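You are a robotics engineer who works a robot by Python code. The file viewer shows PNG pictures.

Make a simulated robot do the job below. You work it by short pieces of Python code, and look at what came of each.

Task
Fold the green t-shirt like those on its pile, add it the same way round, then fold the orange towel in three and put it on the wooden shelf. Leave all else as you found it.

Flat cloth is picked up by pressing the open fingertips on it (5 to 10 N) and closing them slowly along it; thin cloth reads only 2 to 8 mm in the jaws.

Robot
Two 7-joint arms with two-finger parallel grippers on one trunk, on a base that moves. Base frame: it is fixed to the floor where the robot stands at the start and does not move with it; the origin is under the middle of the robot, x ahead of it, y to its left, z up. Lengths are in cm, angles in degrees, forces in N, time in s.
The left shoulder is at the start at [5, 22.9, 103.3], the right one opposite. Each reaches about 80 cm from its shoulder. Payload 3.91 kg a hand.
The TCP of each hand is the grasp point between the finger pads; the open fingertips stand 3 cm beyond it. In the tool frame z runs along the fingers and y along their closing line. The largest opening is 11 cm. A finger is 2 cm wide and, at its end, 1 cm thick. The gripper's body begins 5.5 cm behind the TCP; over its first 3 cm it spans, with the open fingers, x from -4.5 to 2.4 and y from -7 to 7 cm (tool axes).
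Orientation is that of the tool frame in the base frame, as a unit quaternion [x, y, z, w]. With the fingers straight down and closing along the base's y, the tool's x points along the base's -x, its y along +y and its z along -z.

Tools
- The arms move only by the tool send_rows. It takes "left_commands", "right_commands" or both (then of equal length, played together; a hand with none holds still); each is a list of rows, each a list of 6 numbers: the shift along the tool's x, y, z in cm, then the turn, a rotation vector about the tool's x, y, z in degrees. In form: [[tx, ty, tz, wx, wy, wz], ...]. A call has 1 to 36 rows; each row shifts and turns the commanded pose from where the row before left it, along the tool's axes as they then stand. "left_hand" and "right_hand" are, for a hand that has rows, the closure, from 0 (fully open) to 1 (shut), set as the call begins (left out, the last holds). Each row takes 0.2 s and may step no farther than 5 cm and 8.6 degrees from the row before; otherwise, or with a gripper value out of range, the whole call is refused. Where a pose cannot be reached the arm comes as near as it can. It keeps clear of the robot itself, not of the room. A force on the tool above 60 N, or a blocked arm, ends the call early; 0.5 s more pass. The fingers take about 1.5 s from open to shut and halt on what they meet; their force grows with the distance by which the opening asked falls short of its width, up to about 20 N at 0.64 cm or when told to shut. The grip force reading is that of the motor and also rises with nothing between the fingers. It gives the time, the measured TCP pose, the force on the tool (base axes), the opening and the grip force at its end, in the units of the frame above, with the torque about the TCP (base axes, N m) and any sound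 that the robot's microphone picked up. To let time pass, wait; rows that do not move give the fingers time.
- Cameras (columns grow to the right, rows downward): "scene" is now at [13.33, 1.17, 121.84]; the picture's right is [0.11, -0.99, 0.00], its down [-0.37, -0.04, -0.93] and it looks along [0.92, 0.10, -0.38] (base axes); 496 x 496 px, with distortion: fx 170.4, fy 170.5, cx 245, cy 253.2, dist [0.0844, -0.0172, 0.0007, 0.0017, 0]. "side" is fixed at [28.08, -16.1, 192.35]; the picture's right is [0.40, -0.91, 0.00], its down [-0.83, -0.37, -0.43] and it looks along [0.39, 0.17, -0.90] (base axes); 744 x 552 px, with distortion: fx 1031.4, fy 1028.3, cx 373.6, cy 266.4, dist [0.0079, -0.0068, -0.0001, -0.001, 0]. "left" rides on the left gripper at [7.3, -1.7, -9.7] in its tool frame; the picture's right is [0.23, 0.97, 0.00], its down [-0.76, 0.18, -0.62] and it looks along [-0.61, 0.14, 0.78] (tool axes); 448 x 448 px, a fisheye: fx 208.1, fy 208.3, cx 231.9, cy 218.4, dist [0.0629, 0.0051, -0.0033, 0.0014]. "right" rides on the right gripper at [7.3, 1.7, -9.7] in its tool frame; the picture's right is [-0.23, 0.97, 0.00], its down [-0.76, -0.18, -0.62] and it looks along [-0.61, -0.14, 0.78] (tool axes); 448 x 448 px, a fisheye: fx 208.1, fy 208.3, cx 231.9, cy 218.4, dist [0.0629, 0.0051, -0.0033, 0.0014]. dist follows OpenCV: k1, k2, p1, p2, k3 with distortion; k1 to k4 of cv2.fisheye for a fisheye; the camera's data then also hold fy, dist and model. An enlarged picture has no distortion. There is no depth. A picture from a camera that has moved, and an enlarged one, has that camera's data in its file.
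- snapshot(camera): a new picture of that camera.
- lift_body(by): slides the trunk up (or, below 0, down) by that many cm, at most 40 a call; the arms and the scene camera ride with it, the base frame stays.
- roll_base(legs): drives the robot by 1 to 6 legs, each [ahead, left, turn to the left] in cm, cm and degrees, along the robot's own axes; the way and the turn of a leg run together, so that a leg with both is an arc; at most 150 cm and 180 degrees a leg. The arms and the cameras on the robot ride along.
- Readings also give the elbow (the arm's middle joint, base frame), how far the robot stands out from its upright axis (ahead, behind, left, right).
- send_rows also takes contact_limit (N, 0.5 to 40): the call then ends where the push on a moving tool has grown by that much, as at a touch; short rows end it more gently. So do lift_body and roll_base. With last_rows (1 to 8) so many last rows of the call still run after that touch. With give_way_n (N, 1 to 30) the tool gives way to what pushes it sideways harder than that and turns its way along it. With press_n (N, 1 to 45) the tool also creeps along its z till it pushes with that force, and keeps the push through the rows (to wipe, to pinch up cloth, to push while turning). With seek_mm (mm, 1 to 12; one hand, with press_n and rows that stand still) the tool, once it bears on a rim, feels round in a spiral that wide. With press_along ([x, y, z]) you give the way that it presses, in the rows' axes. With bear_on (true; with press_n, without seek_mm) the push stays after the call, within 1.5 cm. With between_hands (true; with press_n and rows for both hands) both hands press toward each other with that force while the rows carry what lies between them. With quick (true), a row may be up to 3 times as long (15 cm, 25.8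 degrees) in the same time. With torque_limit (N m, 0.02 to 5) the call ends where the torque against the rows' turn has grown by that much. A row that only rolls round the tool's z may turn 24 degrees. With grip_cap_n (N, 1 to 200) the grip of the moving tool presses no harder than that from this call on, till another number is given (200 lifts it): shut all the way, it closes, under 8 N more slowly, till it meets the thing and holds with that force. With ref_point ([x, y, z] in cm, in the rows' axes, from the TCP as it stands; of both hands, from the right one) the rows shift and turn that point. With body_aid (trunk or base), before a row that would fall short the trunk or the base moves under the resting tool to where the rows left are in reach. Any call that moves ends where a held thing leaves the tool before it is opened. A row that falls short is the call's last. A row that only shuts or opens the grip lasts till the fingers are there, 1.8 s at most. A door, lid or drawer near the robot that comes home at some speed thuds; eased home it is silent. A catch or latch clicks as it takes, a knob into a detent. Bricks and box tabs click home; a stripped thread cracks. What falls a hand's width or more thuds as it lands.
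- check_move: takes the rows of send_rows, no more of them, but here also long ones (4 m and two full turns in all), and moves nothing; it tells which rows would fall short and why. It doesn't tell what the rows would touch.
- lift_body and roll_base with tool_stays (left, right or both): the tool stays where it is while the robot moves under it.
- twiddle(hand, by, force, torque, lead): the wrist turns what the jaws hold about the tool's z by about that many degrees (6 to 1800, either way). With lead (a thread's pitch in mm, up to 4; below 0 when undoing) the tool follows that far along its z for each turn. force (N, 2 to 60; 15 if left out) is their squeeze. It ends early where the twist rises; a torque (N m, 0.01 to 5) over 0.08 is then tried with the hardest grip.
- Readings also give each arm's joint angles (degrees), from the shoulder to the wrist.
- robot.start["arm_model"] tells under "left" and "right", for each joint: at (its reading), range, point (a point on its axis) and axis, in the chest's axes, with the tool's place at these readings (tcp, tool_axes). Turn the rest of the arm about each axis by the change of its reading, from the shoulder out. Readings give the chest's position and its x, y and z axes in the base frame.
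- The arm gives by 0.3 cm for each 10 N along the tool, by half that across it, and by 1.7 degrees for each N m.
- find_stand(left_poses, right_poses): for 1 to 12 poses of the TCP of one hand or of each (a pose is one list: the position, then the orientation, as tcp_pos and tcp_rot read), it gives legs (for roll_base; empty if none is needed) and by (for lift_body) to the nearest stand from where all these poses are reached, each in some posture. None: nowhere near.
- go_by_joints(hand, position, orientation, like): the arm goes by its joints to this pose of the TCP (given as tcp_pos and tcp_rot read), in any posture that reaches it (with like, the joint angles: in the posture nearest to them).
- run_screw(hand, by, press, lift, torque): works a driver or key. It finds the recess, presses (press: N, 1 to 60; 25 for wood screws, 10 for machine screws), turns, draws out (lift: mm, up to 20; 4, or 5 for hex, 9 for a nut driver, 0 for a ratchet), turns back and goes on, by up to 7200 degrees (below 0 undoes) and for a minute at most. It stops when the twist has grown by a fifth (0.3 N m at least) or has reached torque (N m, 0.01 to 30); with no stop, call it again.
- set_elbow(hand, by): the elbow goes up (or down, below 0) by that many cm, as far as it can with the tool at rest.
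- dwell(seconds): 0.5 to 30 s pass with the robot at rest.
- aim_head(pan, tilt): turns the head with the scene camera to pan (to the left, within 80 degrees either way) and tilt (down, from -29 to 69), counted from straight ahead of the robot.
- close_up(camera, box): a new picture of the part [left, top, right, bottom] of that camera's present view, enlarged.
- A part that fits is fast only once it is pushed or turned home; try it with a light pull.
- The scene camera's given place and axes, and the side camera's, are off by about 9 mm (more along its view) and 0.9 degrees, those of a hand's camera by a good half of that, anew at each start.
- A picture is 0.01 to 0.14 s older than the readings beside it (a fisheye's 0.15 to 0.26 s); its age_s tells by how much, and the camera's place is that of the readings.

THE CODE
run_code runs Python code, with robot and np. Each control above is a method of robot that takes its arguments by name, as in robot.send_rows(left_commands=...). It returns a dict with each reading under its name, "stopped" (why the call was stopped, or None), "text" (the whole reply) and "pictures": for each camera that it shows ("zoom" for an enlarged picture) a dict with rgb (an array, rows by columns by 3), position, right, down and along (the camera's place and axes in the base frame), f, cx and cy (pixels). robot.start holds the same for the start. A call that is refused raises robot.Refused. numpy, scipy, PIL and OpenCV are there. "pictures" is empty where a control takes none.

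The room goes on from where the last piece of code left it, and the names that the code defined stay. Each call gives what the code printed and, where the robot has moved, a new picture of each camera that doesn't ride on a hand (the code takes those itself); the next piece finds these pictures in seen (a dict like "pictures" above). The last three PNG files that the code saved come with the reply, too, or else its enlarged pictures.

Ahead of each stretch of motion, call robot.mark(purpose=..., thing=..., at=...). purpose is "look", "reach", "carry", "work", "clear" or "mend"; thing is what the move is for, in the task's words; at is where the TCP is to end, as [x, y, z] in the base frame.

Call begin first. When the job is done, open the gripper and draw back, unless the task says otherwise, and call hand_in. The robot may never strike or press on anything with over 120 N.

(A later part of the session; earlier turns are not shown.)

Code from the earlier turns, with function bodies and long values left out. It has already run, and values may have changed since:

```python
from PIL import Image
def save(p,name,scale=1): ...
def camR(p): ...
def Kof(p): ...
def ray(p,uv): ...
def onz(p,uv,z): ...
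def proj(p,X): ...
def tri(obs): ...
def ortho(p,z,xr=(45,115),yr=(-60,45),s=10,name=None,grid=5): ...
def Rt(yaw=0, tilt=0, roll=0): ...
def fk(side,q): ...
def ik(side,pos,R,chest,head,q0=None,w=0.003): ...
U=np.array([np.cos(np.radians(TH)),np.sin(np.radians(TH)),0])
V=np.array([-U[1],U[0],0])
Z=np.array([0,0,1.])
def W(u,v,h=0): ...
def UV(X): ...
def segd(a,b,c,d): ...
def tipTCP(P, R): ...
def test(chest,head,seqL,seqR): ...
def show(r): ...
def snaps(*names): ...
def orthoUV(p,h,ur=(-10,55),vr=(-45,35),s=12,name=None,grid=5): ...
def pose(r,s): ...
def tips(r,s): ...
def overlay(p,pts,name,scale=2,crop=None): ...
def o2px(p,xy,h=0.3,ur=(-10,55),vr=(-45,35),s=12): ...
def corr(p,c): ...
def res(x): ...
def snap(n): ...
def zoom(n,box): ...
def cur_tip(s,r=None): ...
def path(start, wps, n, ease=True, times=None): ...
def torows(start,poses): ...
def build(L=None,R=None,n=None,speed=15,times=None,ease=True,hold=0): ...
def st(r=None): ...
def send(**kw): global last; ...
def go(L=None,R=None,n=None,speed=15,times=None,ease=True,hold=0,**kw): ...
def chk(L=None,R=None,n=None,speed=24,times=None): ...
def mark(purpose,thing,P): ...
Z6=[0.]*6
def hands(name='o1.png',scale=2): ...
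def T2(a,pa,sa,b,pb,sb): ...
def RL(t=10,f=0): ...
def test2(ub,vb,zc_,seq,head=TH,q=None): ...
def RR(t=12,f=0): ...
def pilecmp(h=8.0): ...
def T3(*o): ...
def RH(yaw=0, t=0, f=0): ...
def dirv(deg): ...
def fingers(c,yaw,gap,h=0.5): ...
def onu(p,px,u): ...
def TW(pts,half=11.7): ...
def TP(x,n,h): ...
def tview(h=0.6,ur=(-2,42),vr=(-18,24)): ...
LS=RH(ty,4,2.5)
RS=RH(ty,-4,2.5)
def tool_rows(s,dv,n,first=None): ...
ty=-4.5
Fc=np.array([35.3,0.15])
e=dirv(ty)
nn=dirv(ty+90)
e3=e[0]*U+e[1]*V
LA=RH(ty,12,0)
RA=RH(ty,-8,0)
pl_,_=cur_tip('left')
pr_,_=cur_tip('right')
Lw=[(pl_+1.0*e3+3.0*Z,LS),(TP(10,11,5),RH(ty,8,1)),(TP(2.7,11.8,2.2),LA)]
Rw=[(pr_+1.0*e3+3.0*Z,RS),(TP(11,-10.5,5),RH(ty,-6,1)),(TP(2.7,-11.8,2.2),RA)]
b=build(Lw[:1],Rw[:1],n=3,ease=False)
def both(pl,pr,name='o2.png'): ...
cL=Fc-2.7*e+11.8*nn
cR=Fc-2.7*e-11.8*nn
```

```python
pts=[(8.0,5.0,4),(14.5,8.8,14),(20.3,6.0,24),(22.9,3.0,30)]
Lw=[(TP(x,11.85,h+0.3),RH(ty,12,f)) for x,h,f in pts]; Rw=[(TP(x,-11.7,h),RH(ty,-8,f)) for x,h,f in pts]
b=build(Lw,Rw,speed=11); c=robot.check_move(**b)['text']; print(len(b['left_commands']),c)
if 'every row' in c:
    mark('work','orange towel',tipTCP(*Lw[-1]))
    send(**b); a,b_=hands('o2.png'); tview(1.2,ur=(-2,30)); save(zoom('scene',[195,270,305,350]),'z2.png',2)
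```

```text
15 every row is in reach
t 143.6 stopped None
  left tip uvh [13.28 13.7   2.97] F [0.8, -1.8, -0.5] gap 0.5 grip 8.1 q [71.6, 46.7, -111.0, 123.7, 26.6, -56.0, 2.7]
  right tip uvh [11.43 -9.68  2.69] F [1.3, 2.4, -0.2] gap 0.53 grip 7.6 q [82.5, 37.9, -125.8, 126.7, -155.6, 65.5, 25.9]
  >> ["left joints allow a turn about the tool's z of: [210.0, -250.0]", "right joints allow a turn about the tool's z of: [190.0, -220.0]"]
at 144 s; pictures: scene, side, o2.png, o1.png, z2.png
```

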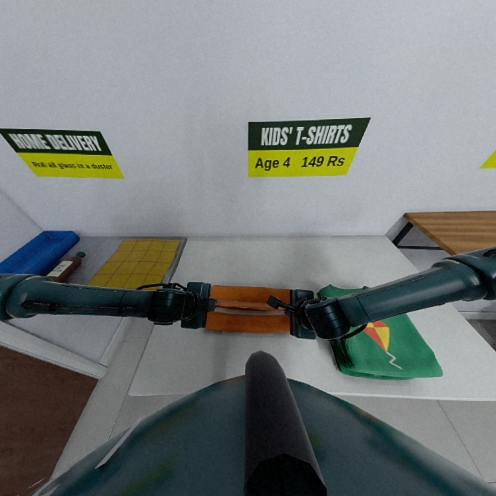

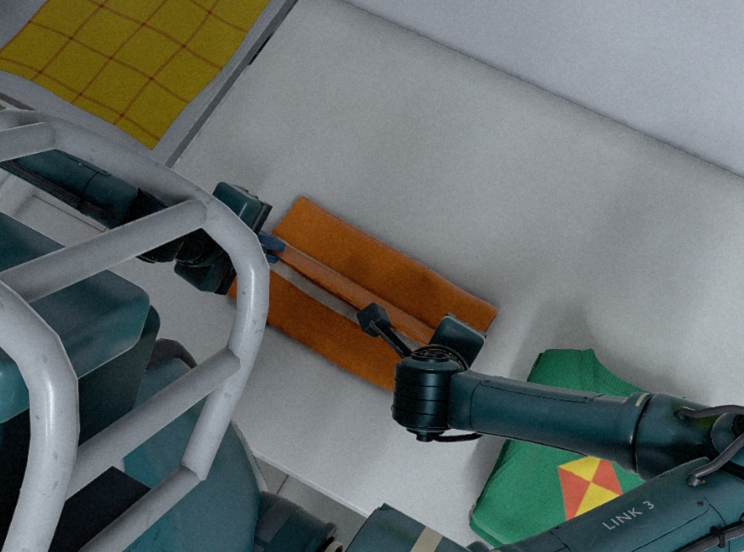

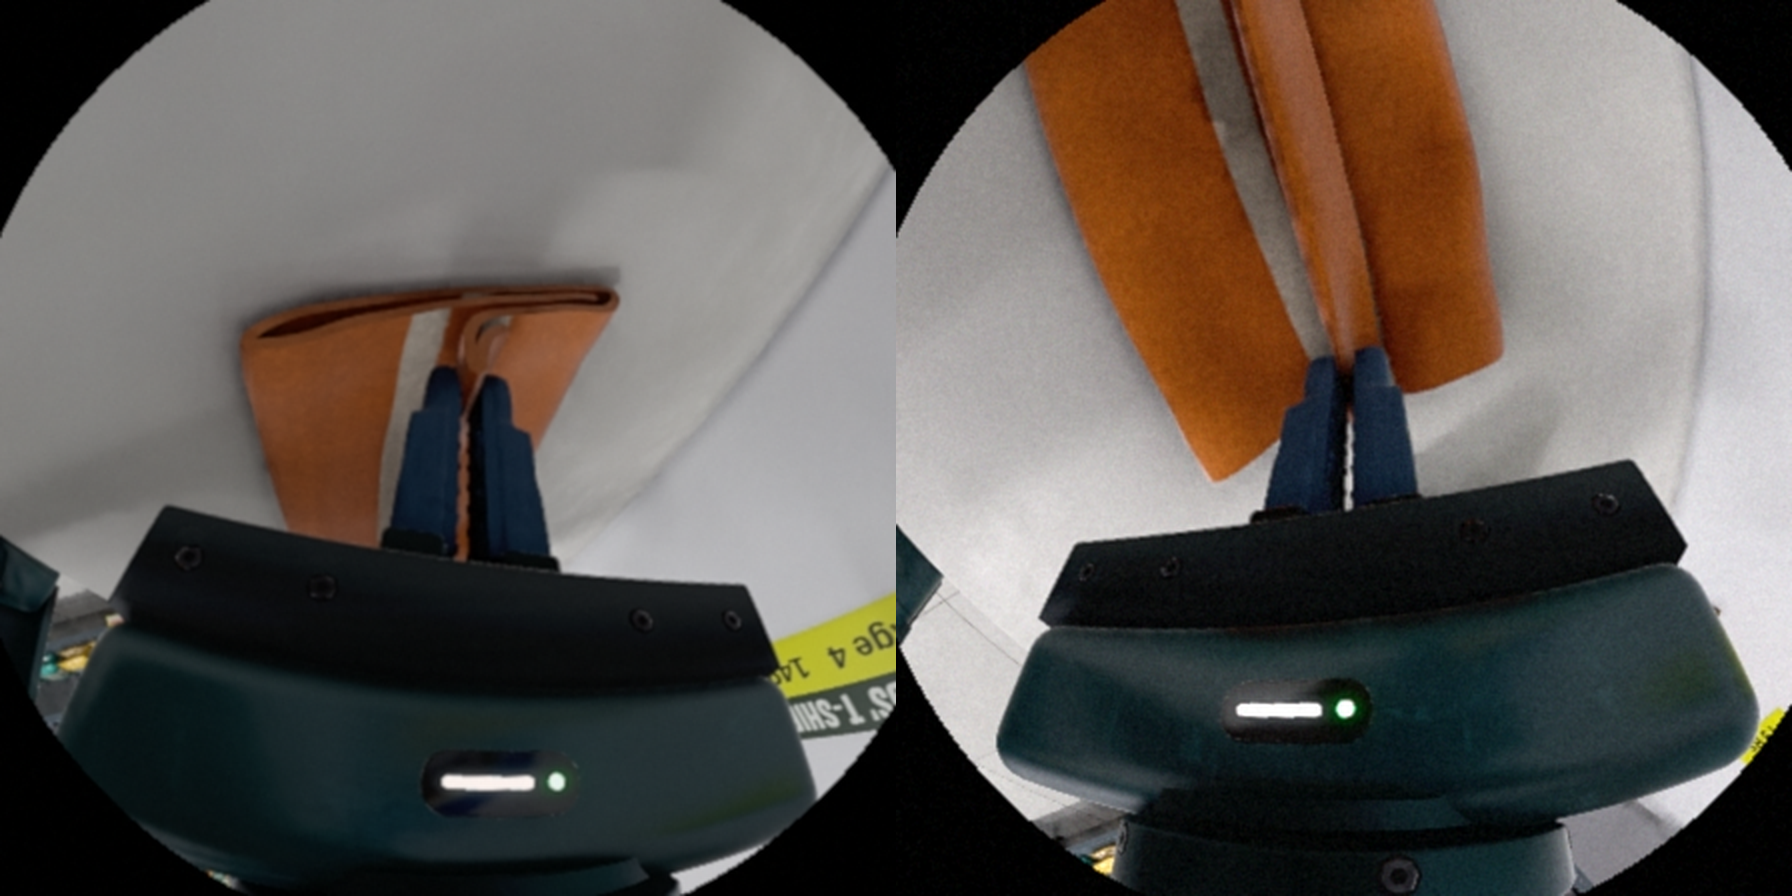

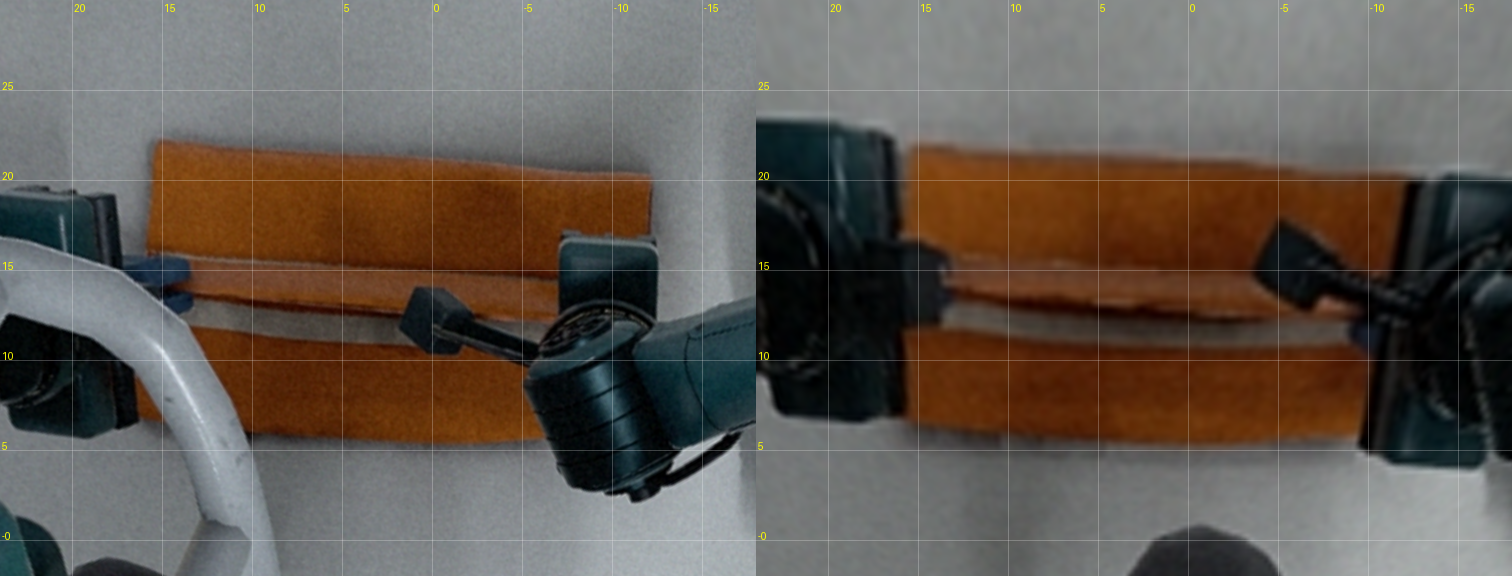

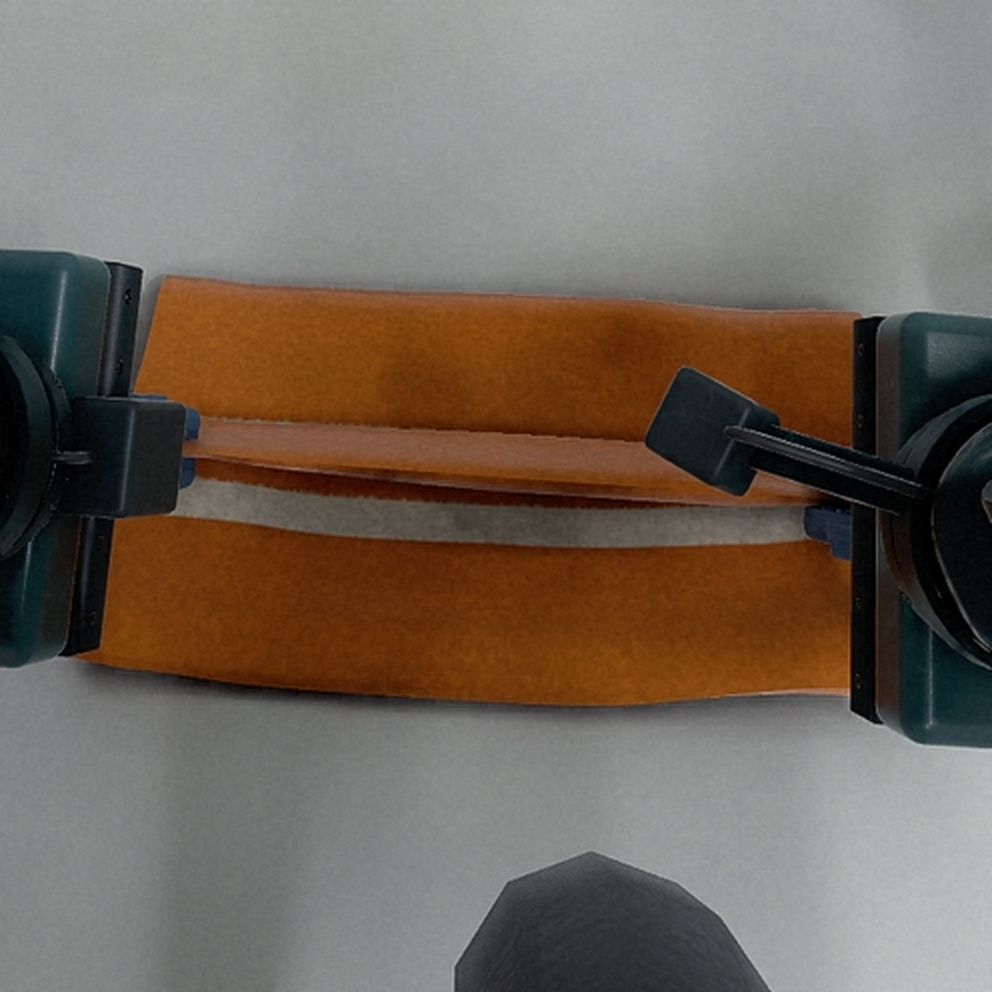

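```python
LS=RH(ty,4,-4); RS=RH(ty,-4,-4)
mark('work','orange towel',tipTCP(TP(31.5,10.8,2.1),LS))
go(L=[(TP(22.8,11.7,3.1),RH(ty,11,24)),(TP(22.3,10.8,2.9),LS)],R=[(TP(22.8,-11.6,2.9),RH(ty,-7,24)),(TP(22.3,-10.8,2.9),RS)],n=7,times=[2,7],ease=False,left_hand=0.545,right_hand=0.545)
a,b_=hands('o2.png'); save(zoom('left',[160,110,310,260]),'z1.png',2)
```

```text
t 145.4 stopped None
  left tip uvh [13.96 12.74  2.94] F [0.4, 0.1, 0.2] gap 5.04 grip 0.0 q [81.6, 31.0, -108.5, 98.9, 84.5, -67.2, -25.2]
  right tip uvh [12.27 -8.94  2.87] F [0.2, -0.1, 0.3] gap 4.98 grip 0.2 q [90.8, 31.1, -121.3, 104.1, -91.8, 57.0, -14.0]
  >> ["left joints allow a turn about the tool's z of: [140.0, -200.0]", "right joints allow a turn about the tool's z of: [180.0, -150.0]"]
at 146 s; pictures: scene, side, o2.png, z1.png
```

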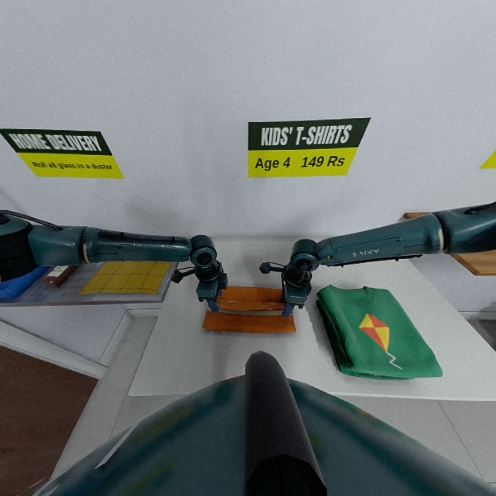

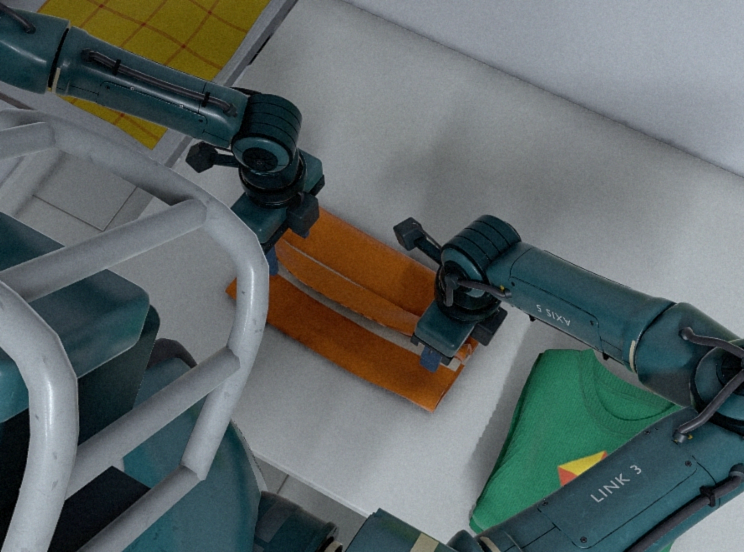

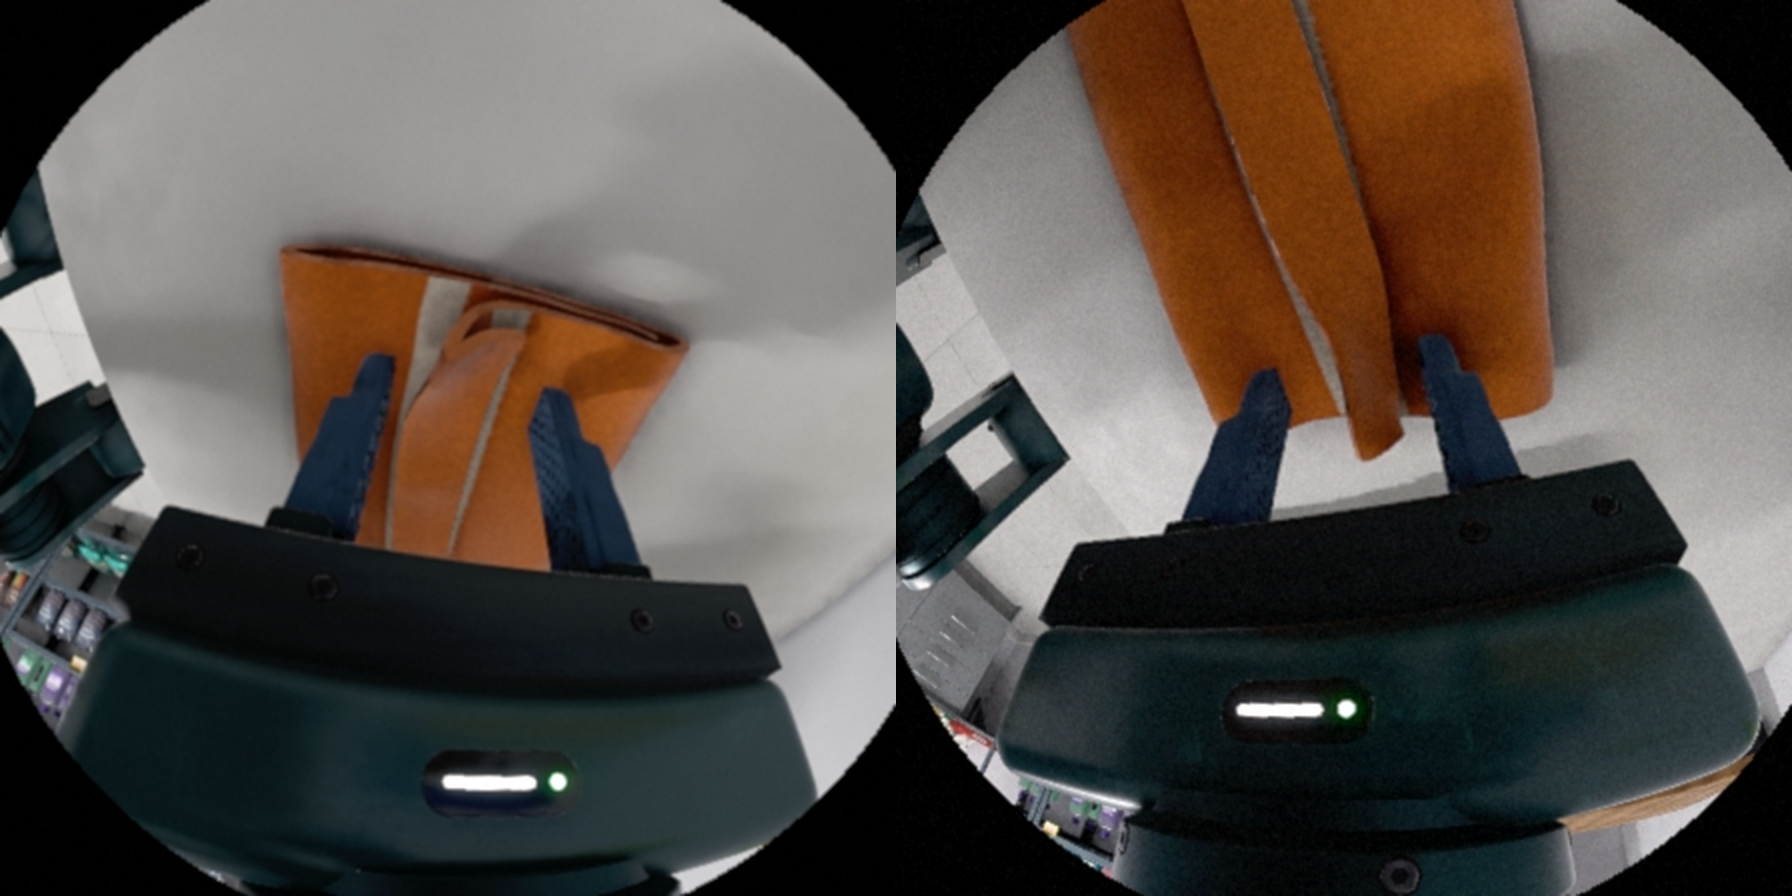

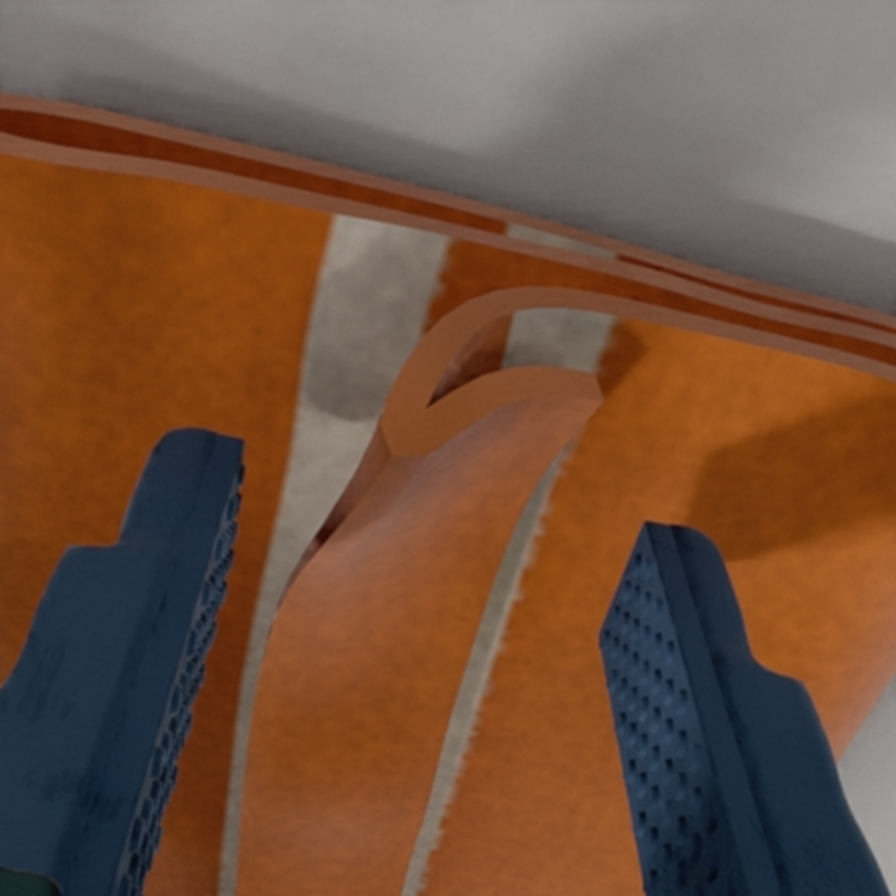

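```python
pts=[(22.8,1.75),(26,1.75),(30.5,1.95),(32.5,2.2)]
go(L=[(TP(x,10.8,h+0.15),LS) for x,h in pts],R=[(TP(x,-10.8,h),RS) for x,h in pts],speed=6)
a,b_=hands('o2.png'); tview(1.2,ur=(-4,28)); save(zoom('scene',[195,275,305,355]),'z2.png',2)
```

```text
t 148.8 stopped None
  left tip uvh [ 3.73 13.43  2.3 ] F [0.6, 0.4, 0.1] gap 5.04 grip 0.0 q [80.0, 37.0, -113.5, 120.2, 71.4, -65.6, -6.8]
  right tip uvh [ 2.05 -8.04  2.14] F [0.9, -0.1, 0.0] gap 4.98 grip 0.0 q [89.5, 32.3, -126.0, 123.3, -108.8, 55.9, 9.9]
  >> ["left joints allow a turn about the tool's z of: [170.0, -190.0]", "right joints allow a turn about the tool's z of: [170.0, -190.0]"]
at 149 s; pictures: scene, side, o2.png, o1.png, z2.png
```

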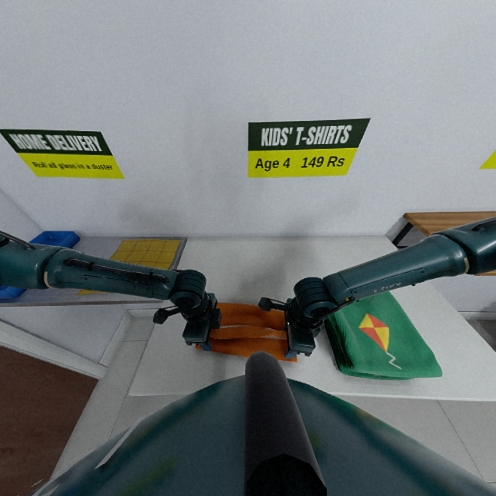

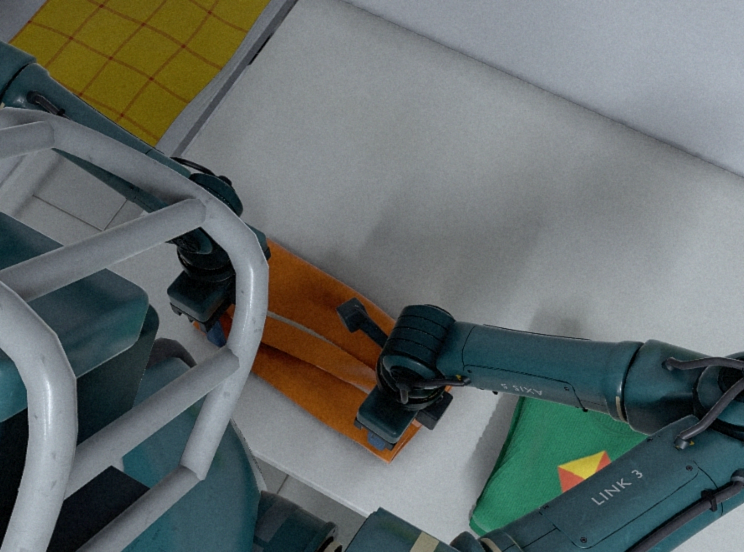

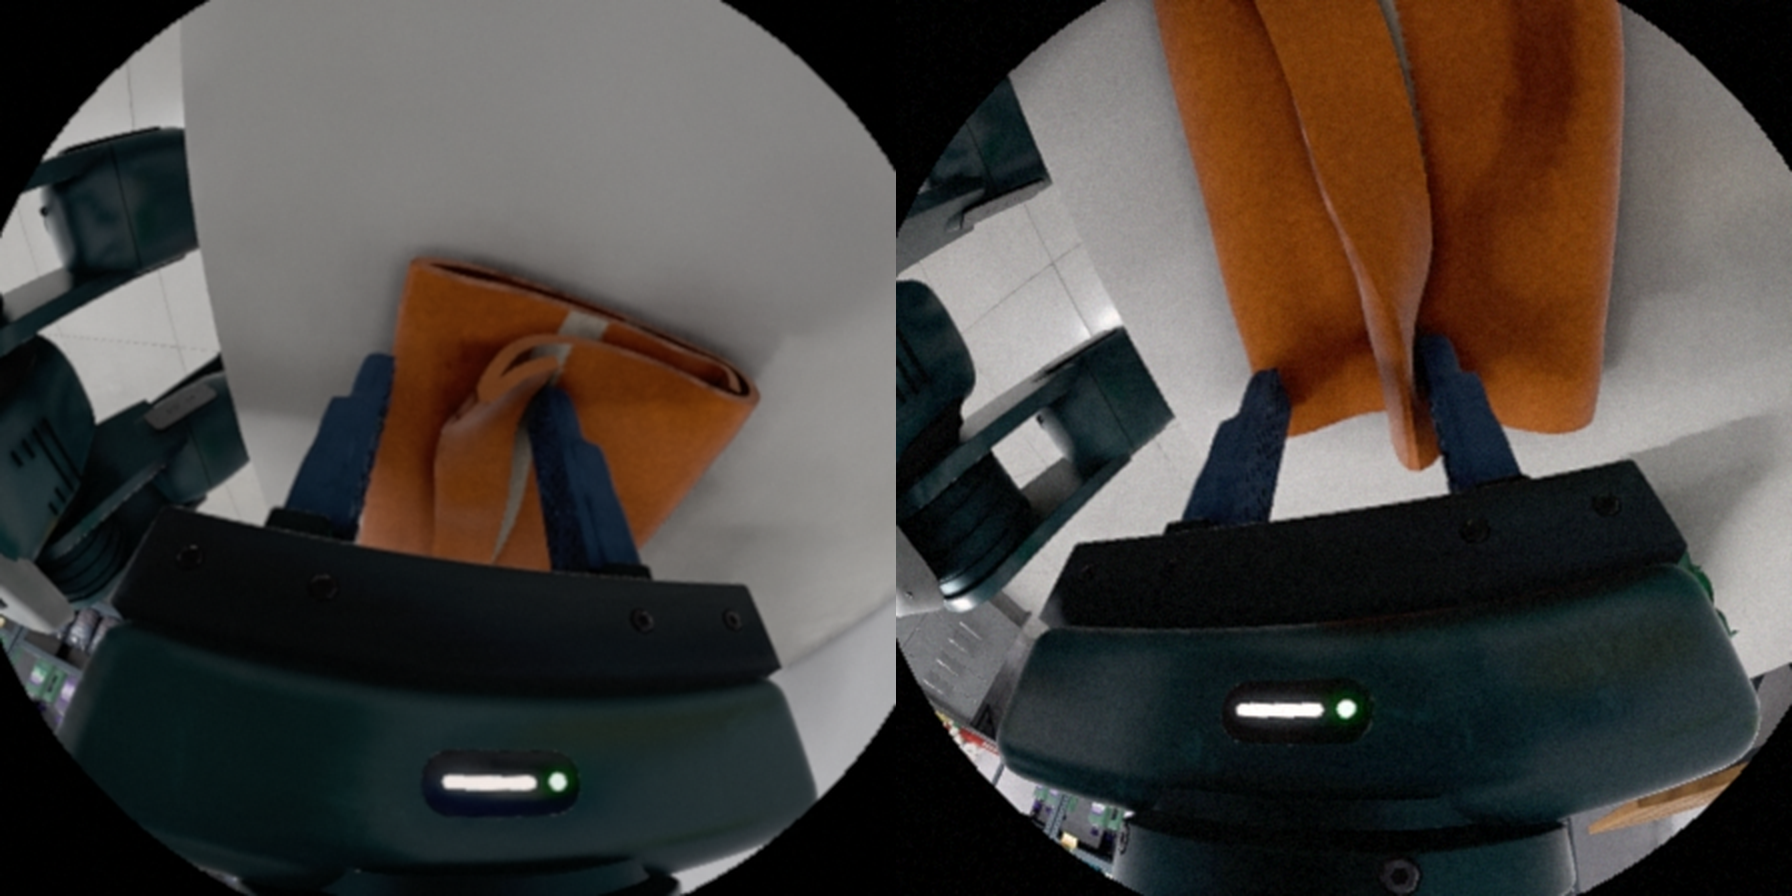

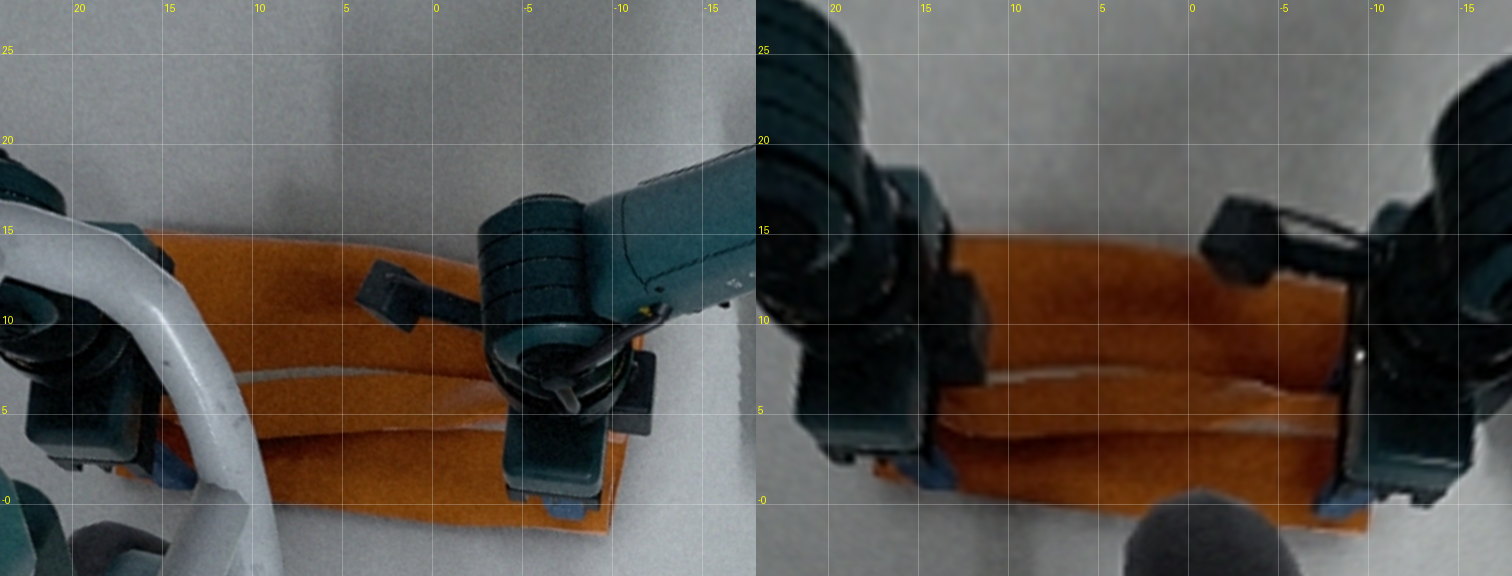

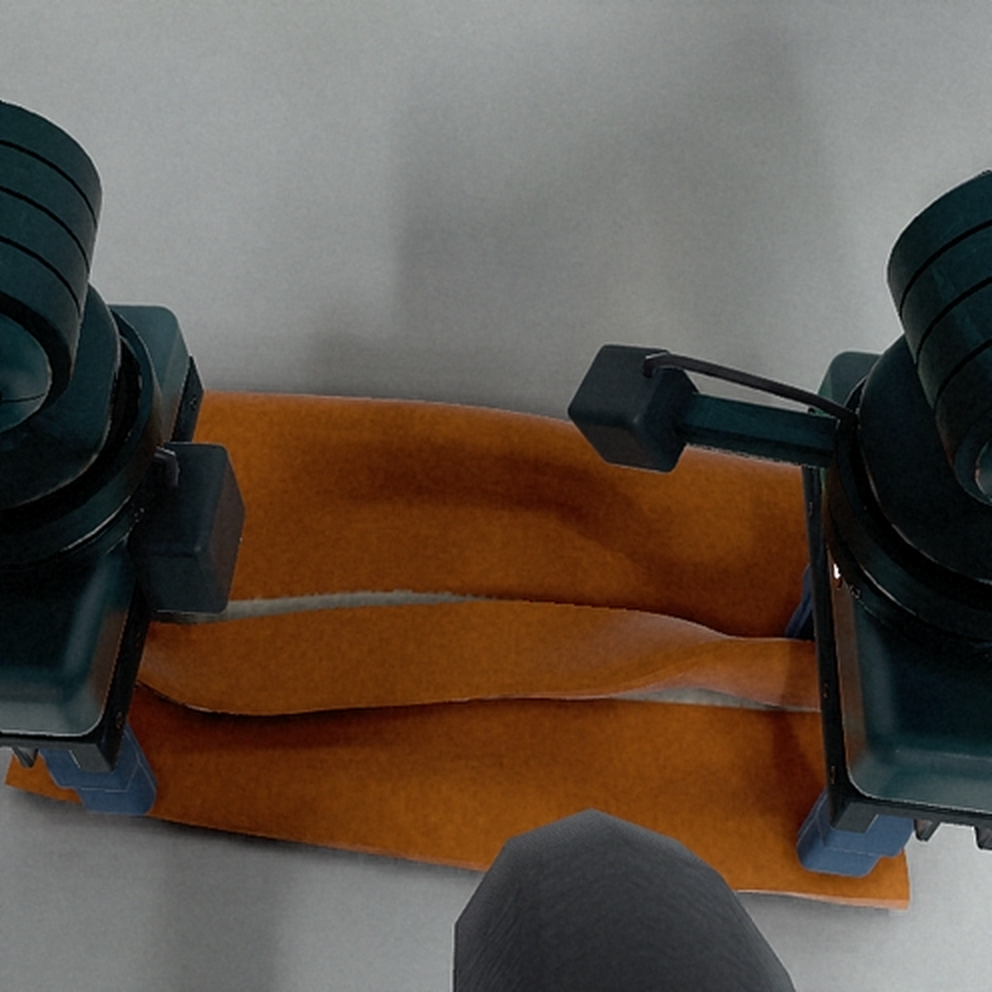

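```python
st()
p=snap('side'); save(p,'side.png',1)
hands('hands.png')
```

```text
t 148.8 stopped None
  left tip uvh [ 3.73 13.43  2.3 ] F [0.6, 0.4, 0.1] gap 5.04 grip 0.0 q [80.0, 37.0, -113.5, 120.2, 71.4, -65.6, -6.8]
  right tip uvh [ 2.05 -8.04  2.14] F [0.9, -0.1, 0.0] gap 4.98 grip 0.0 q [89.5, 32.3, -126.0, 123.3, -108.8, 55.9, 9.9]
at 149 s; pictures: side.png, hands.png
```

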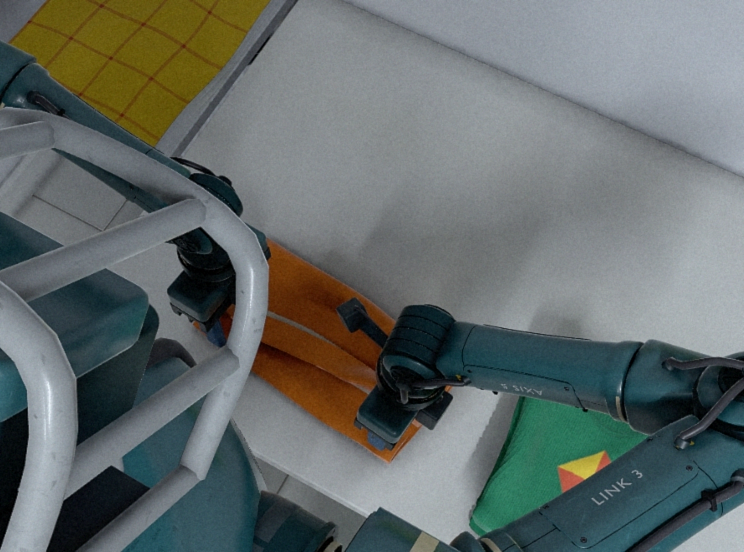

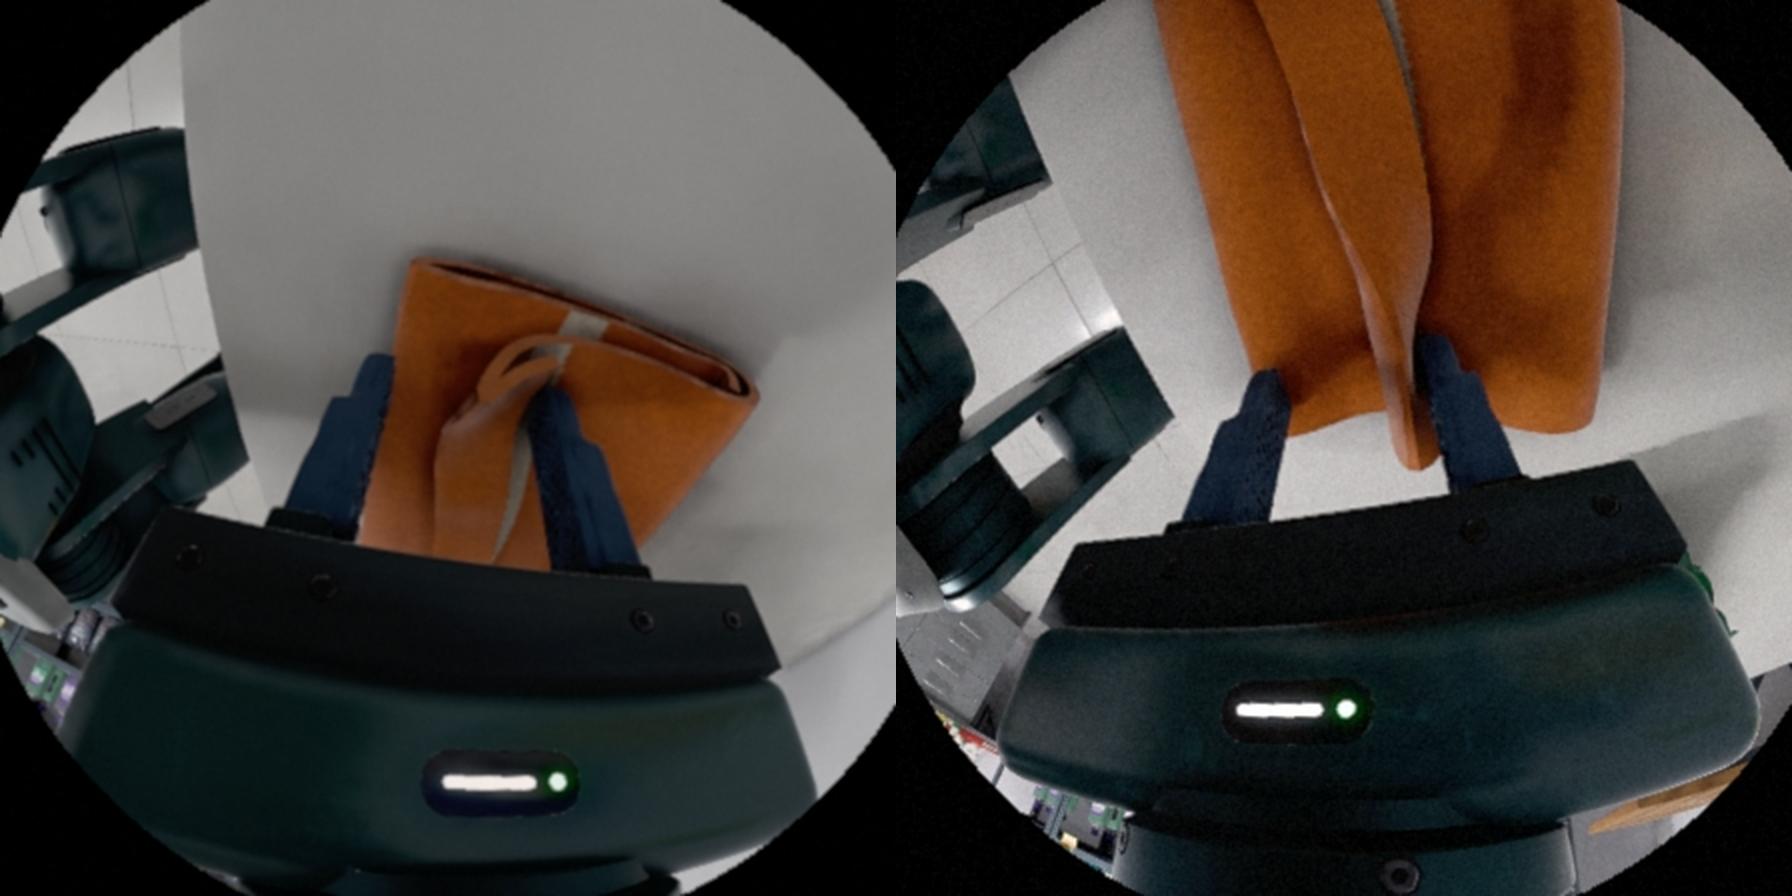

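```python
a=zoom('left',[200,130,330,260]); save(a,'zl.png',2)
b=zoom('right',[170,110,310,250]); save(b,'zr.png',2)
tview(1.2,ur=(-10,22),vr=(-18,24))
print(np.array(a['rgb']).shape)
```

```text
(448, 448, 3)
at 149 s; pictures: zl.png, zr.png, o1.png
```

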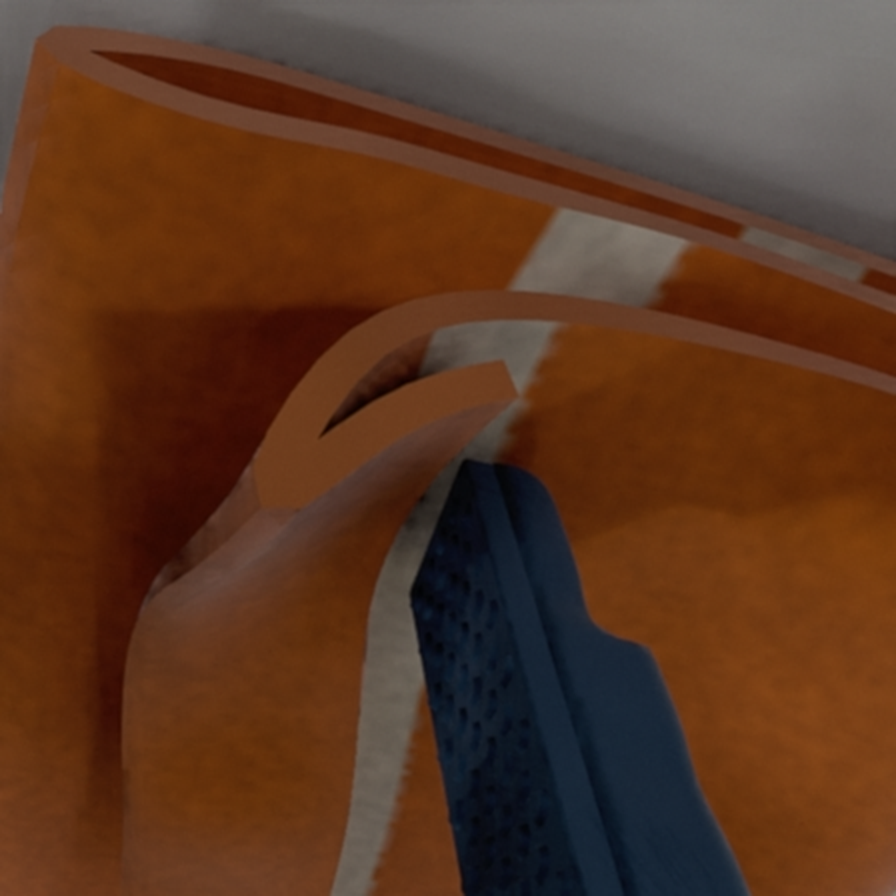

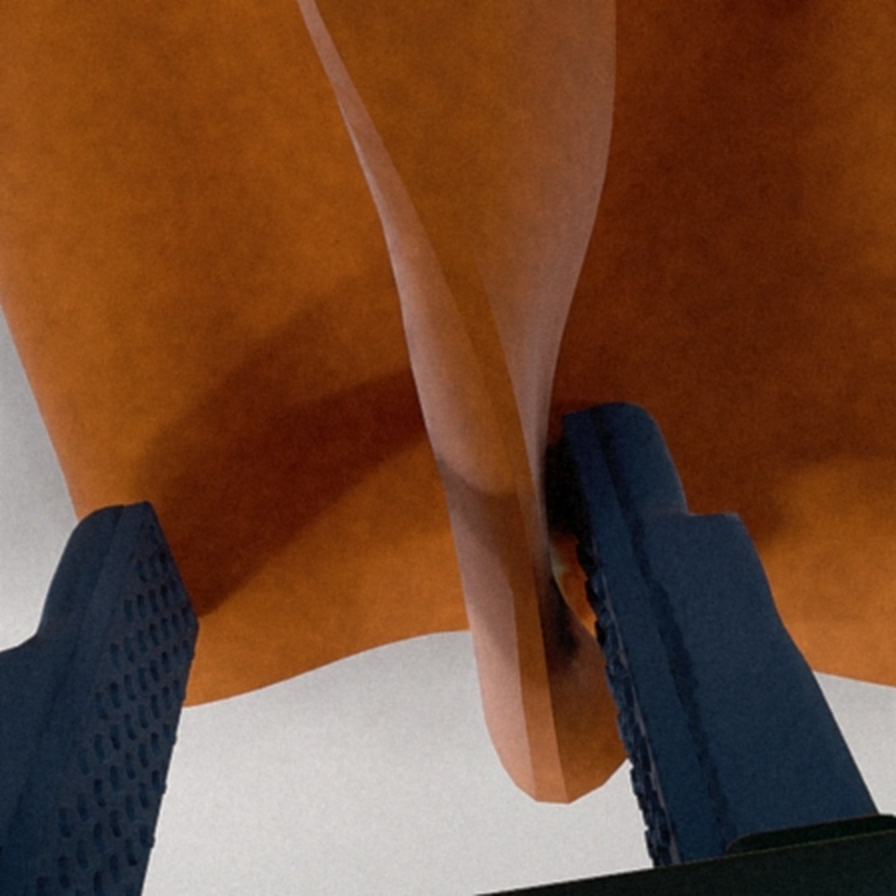

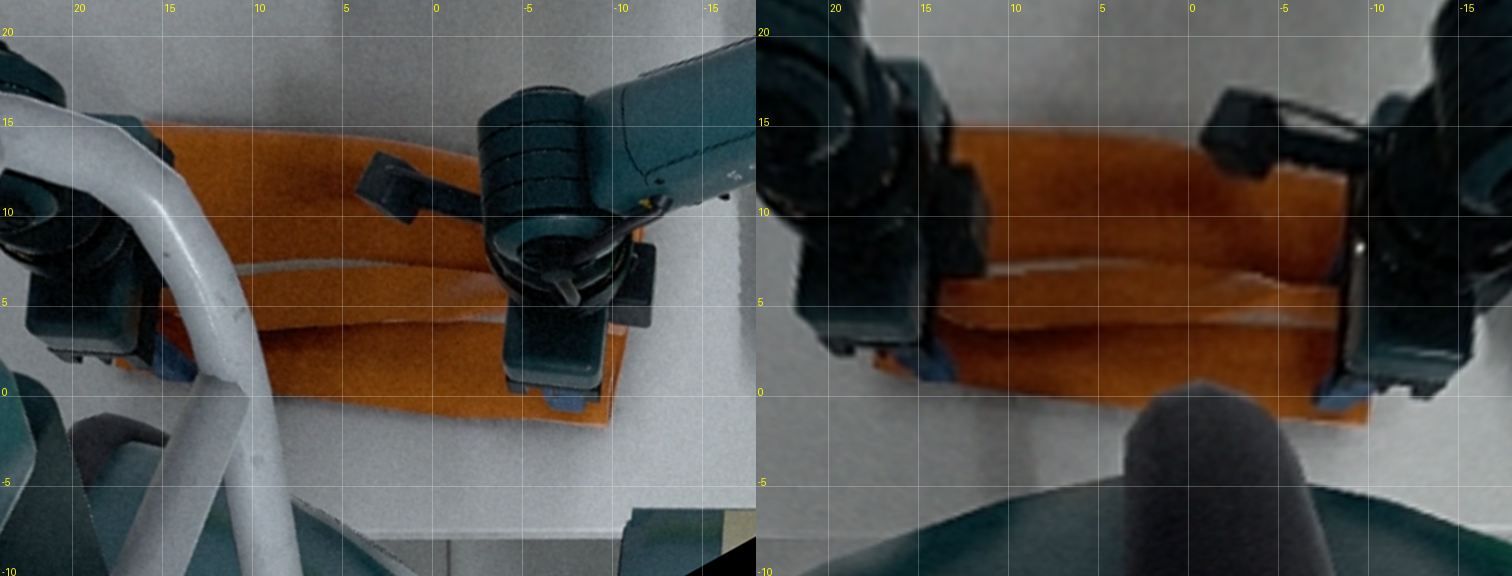

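```python
RL_=RH(-6,4,-2.5); RR_=RH(-6,-4,-2.5)
pL=W(9.0,13.6,5.0); pR=W(7.9,-6.8,5.0)
mark('reach','orange towel',W(9.0,13.6,4.3))
go(L=[(W(4.9,13.4,5.3),RL_),(pL,RL_)],R=[(W(3.3,-7.8,5.5),RR_),(pR,RR_)],speed=8,left_hand=0.6,right_hand=0.6,grip_cap_n=200)
send(left_commands=[Z6],right_commands=[Z6],left_hand=1,right_hand=1)
hands('hands.png')
tview(1.6,ur=(-10,22),vr=(-18,24))
```

```text
t 150.9 stopped None
  left tip uvh [ 9.06 13.59  4.98] F [0.6, 0.2, 0.1] gap 4.42 grip 0.1 q [83.5, 36.8, -109.4, 113.5, 79.0, -67.8, -16.5]
  right tip uvh [ 7.86 -6.71  5.  ] F [0.3, -0.2, 0.0] gap 4.37 grip 0.2 q [92.6, 30.4, -120.6, 115.1, -98.3, 59.0, 1.3]
  >> ["left joints allow a turn about the tool's z of: [150.0, -190.0]", "right joints allow a turn about the tool's z of: [170.0, -170.0]"]
t 151.8 stopped None
  left tip uvh [ 9.06 13.62  4.98] F [0.5, 0.1, 0.2] gap 0.0 grip 16.1 q [83.4, 36.9, -109.4, 113.5, 79.0, -67.8, -16.5]
  right tip uvh [ 7.87 -6.7   5.01] F [0.5, -0.3, 0.0] gap 0.0 grip 14.3 q [92.6, 30.4, -120.5, 115.1, -98.3, 59.0, 1.3]
  >> ["left joints allow a turn about the tool's z of: [150.0, -190.0]", "right joints allow a turn about the tool's z of: [170.0, -170.0]"]
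at 152 s; pictures: scene, side, hands.png, o1.png
```

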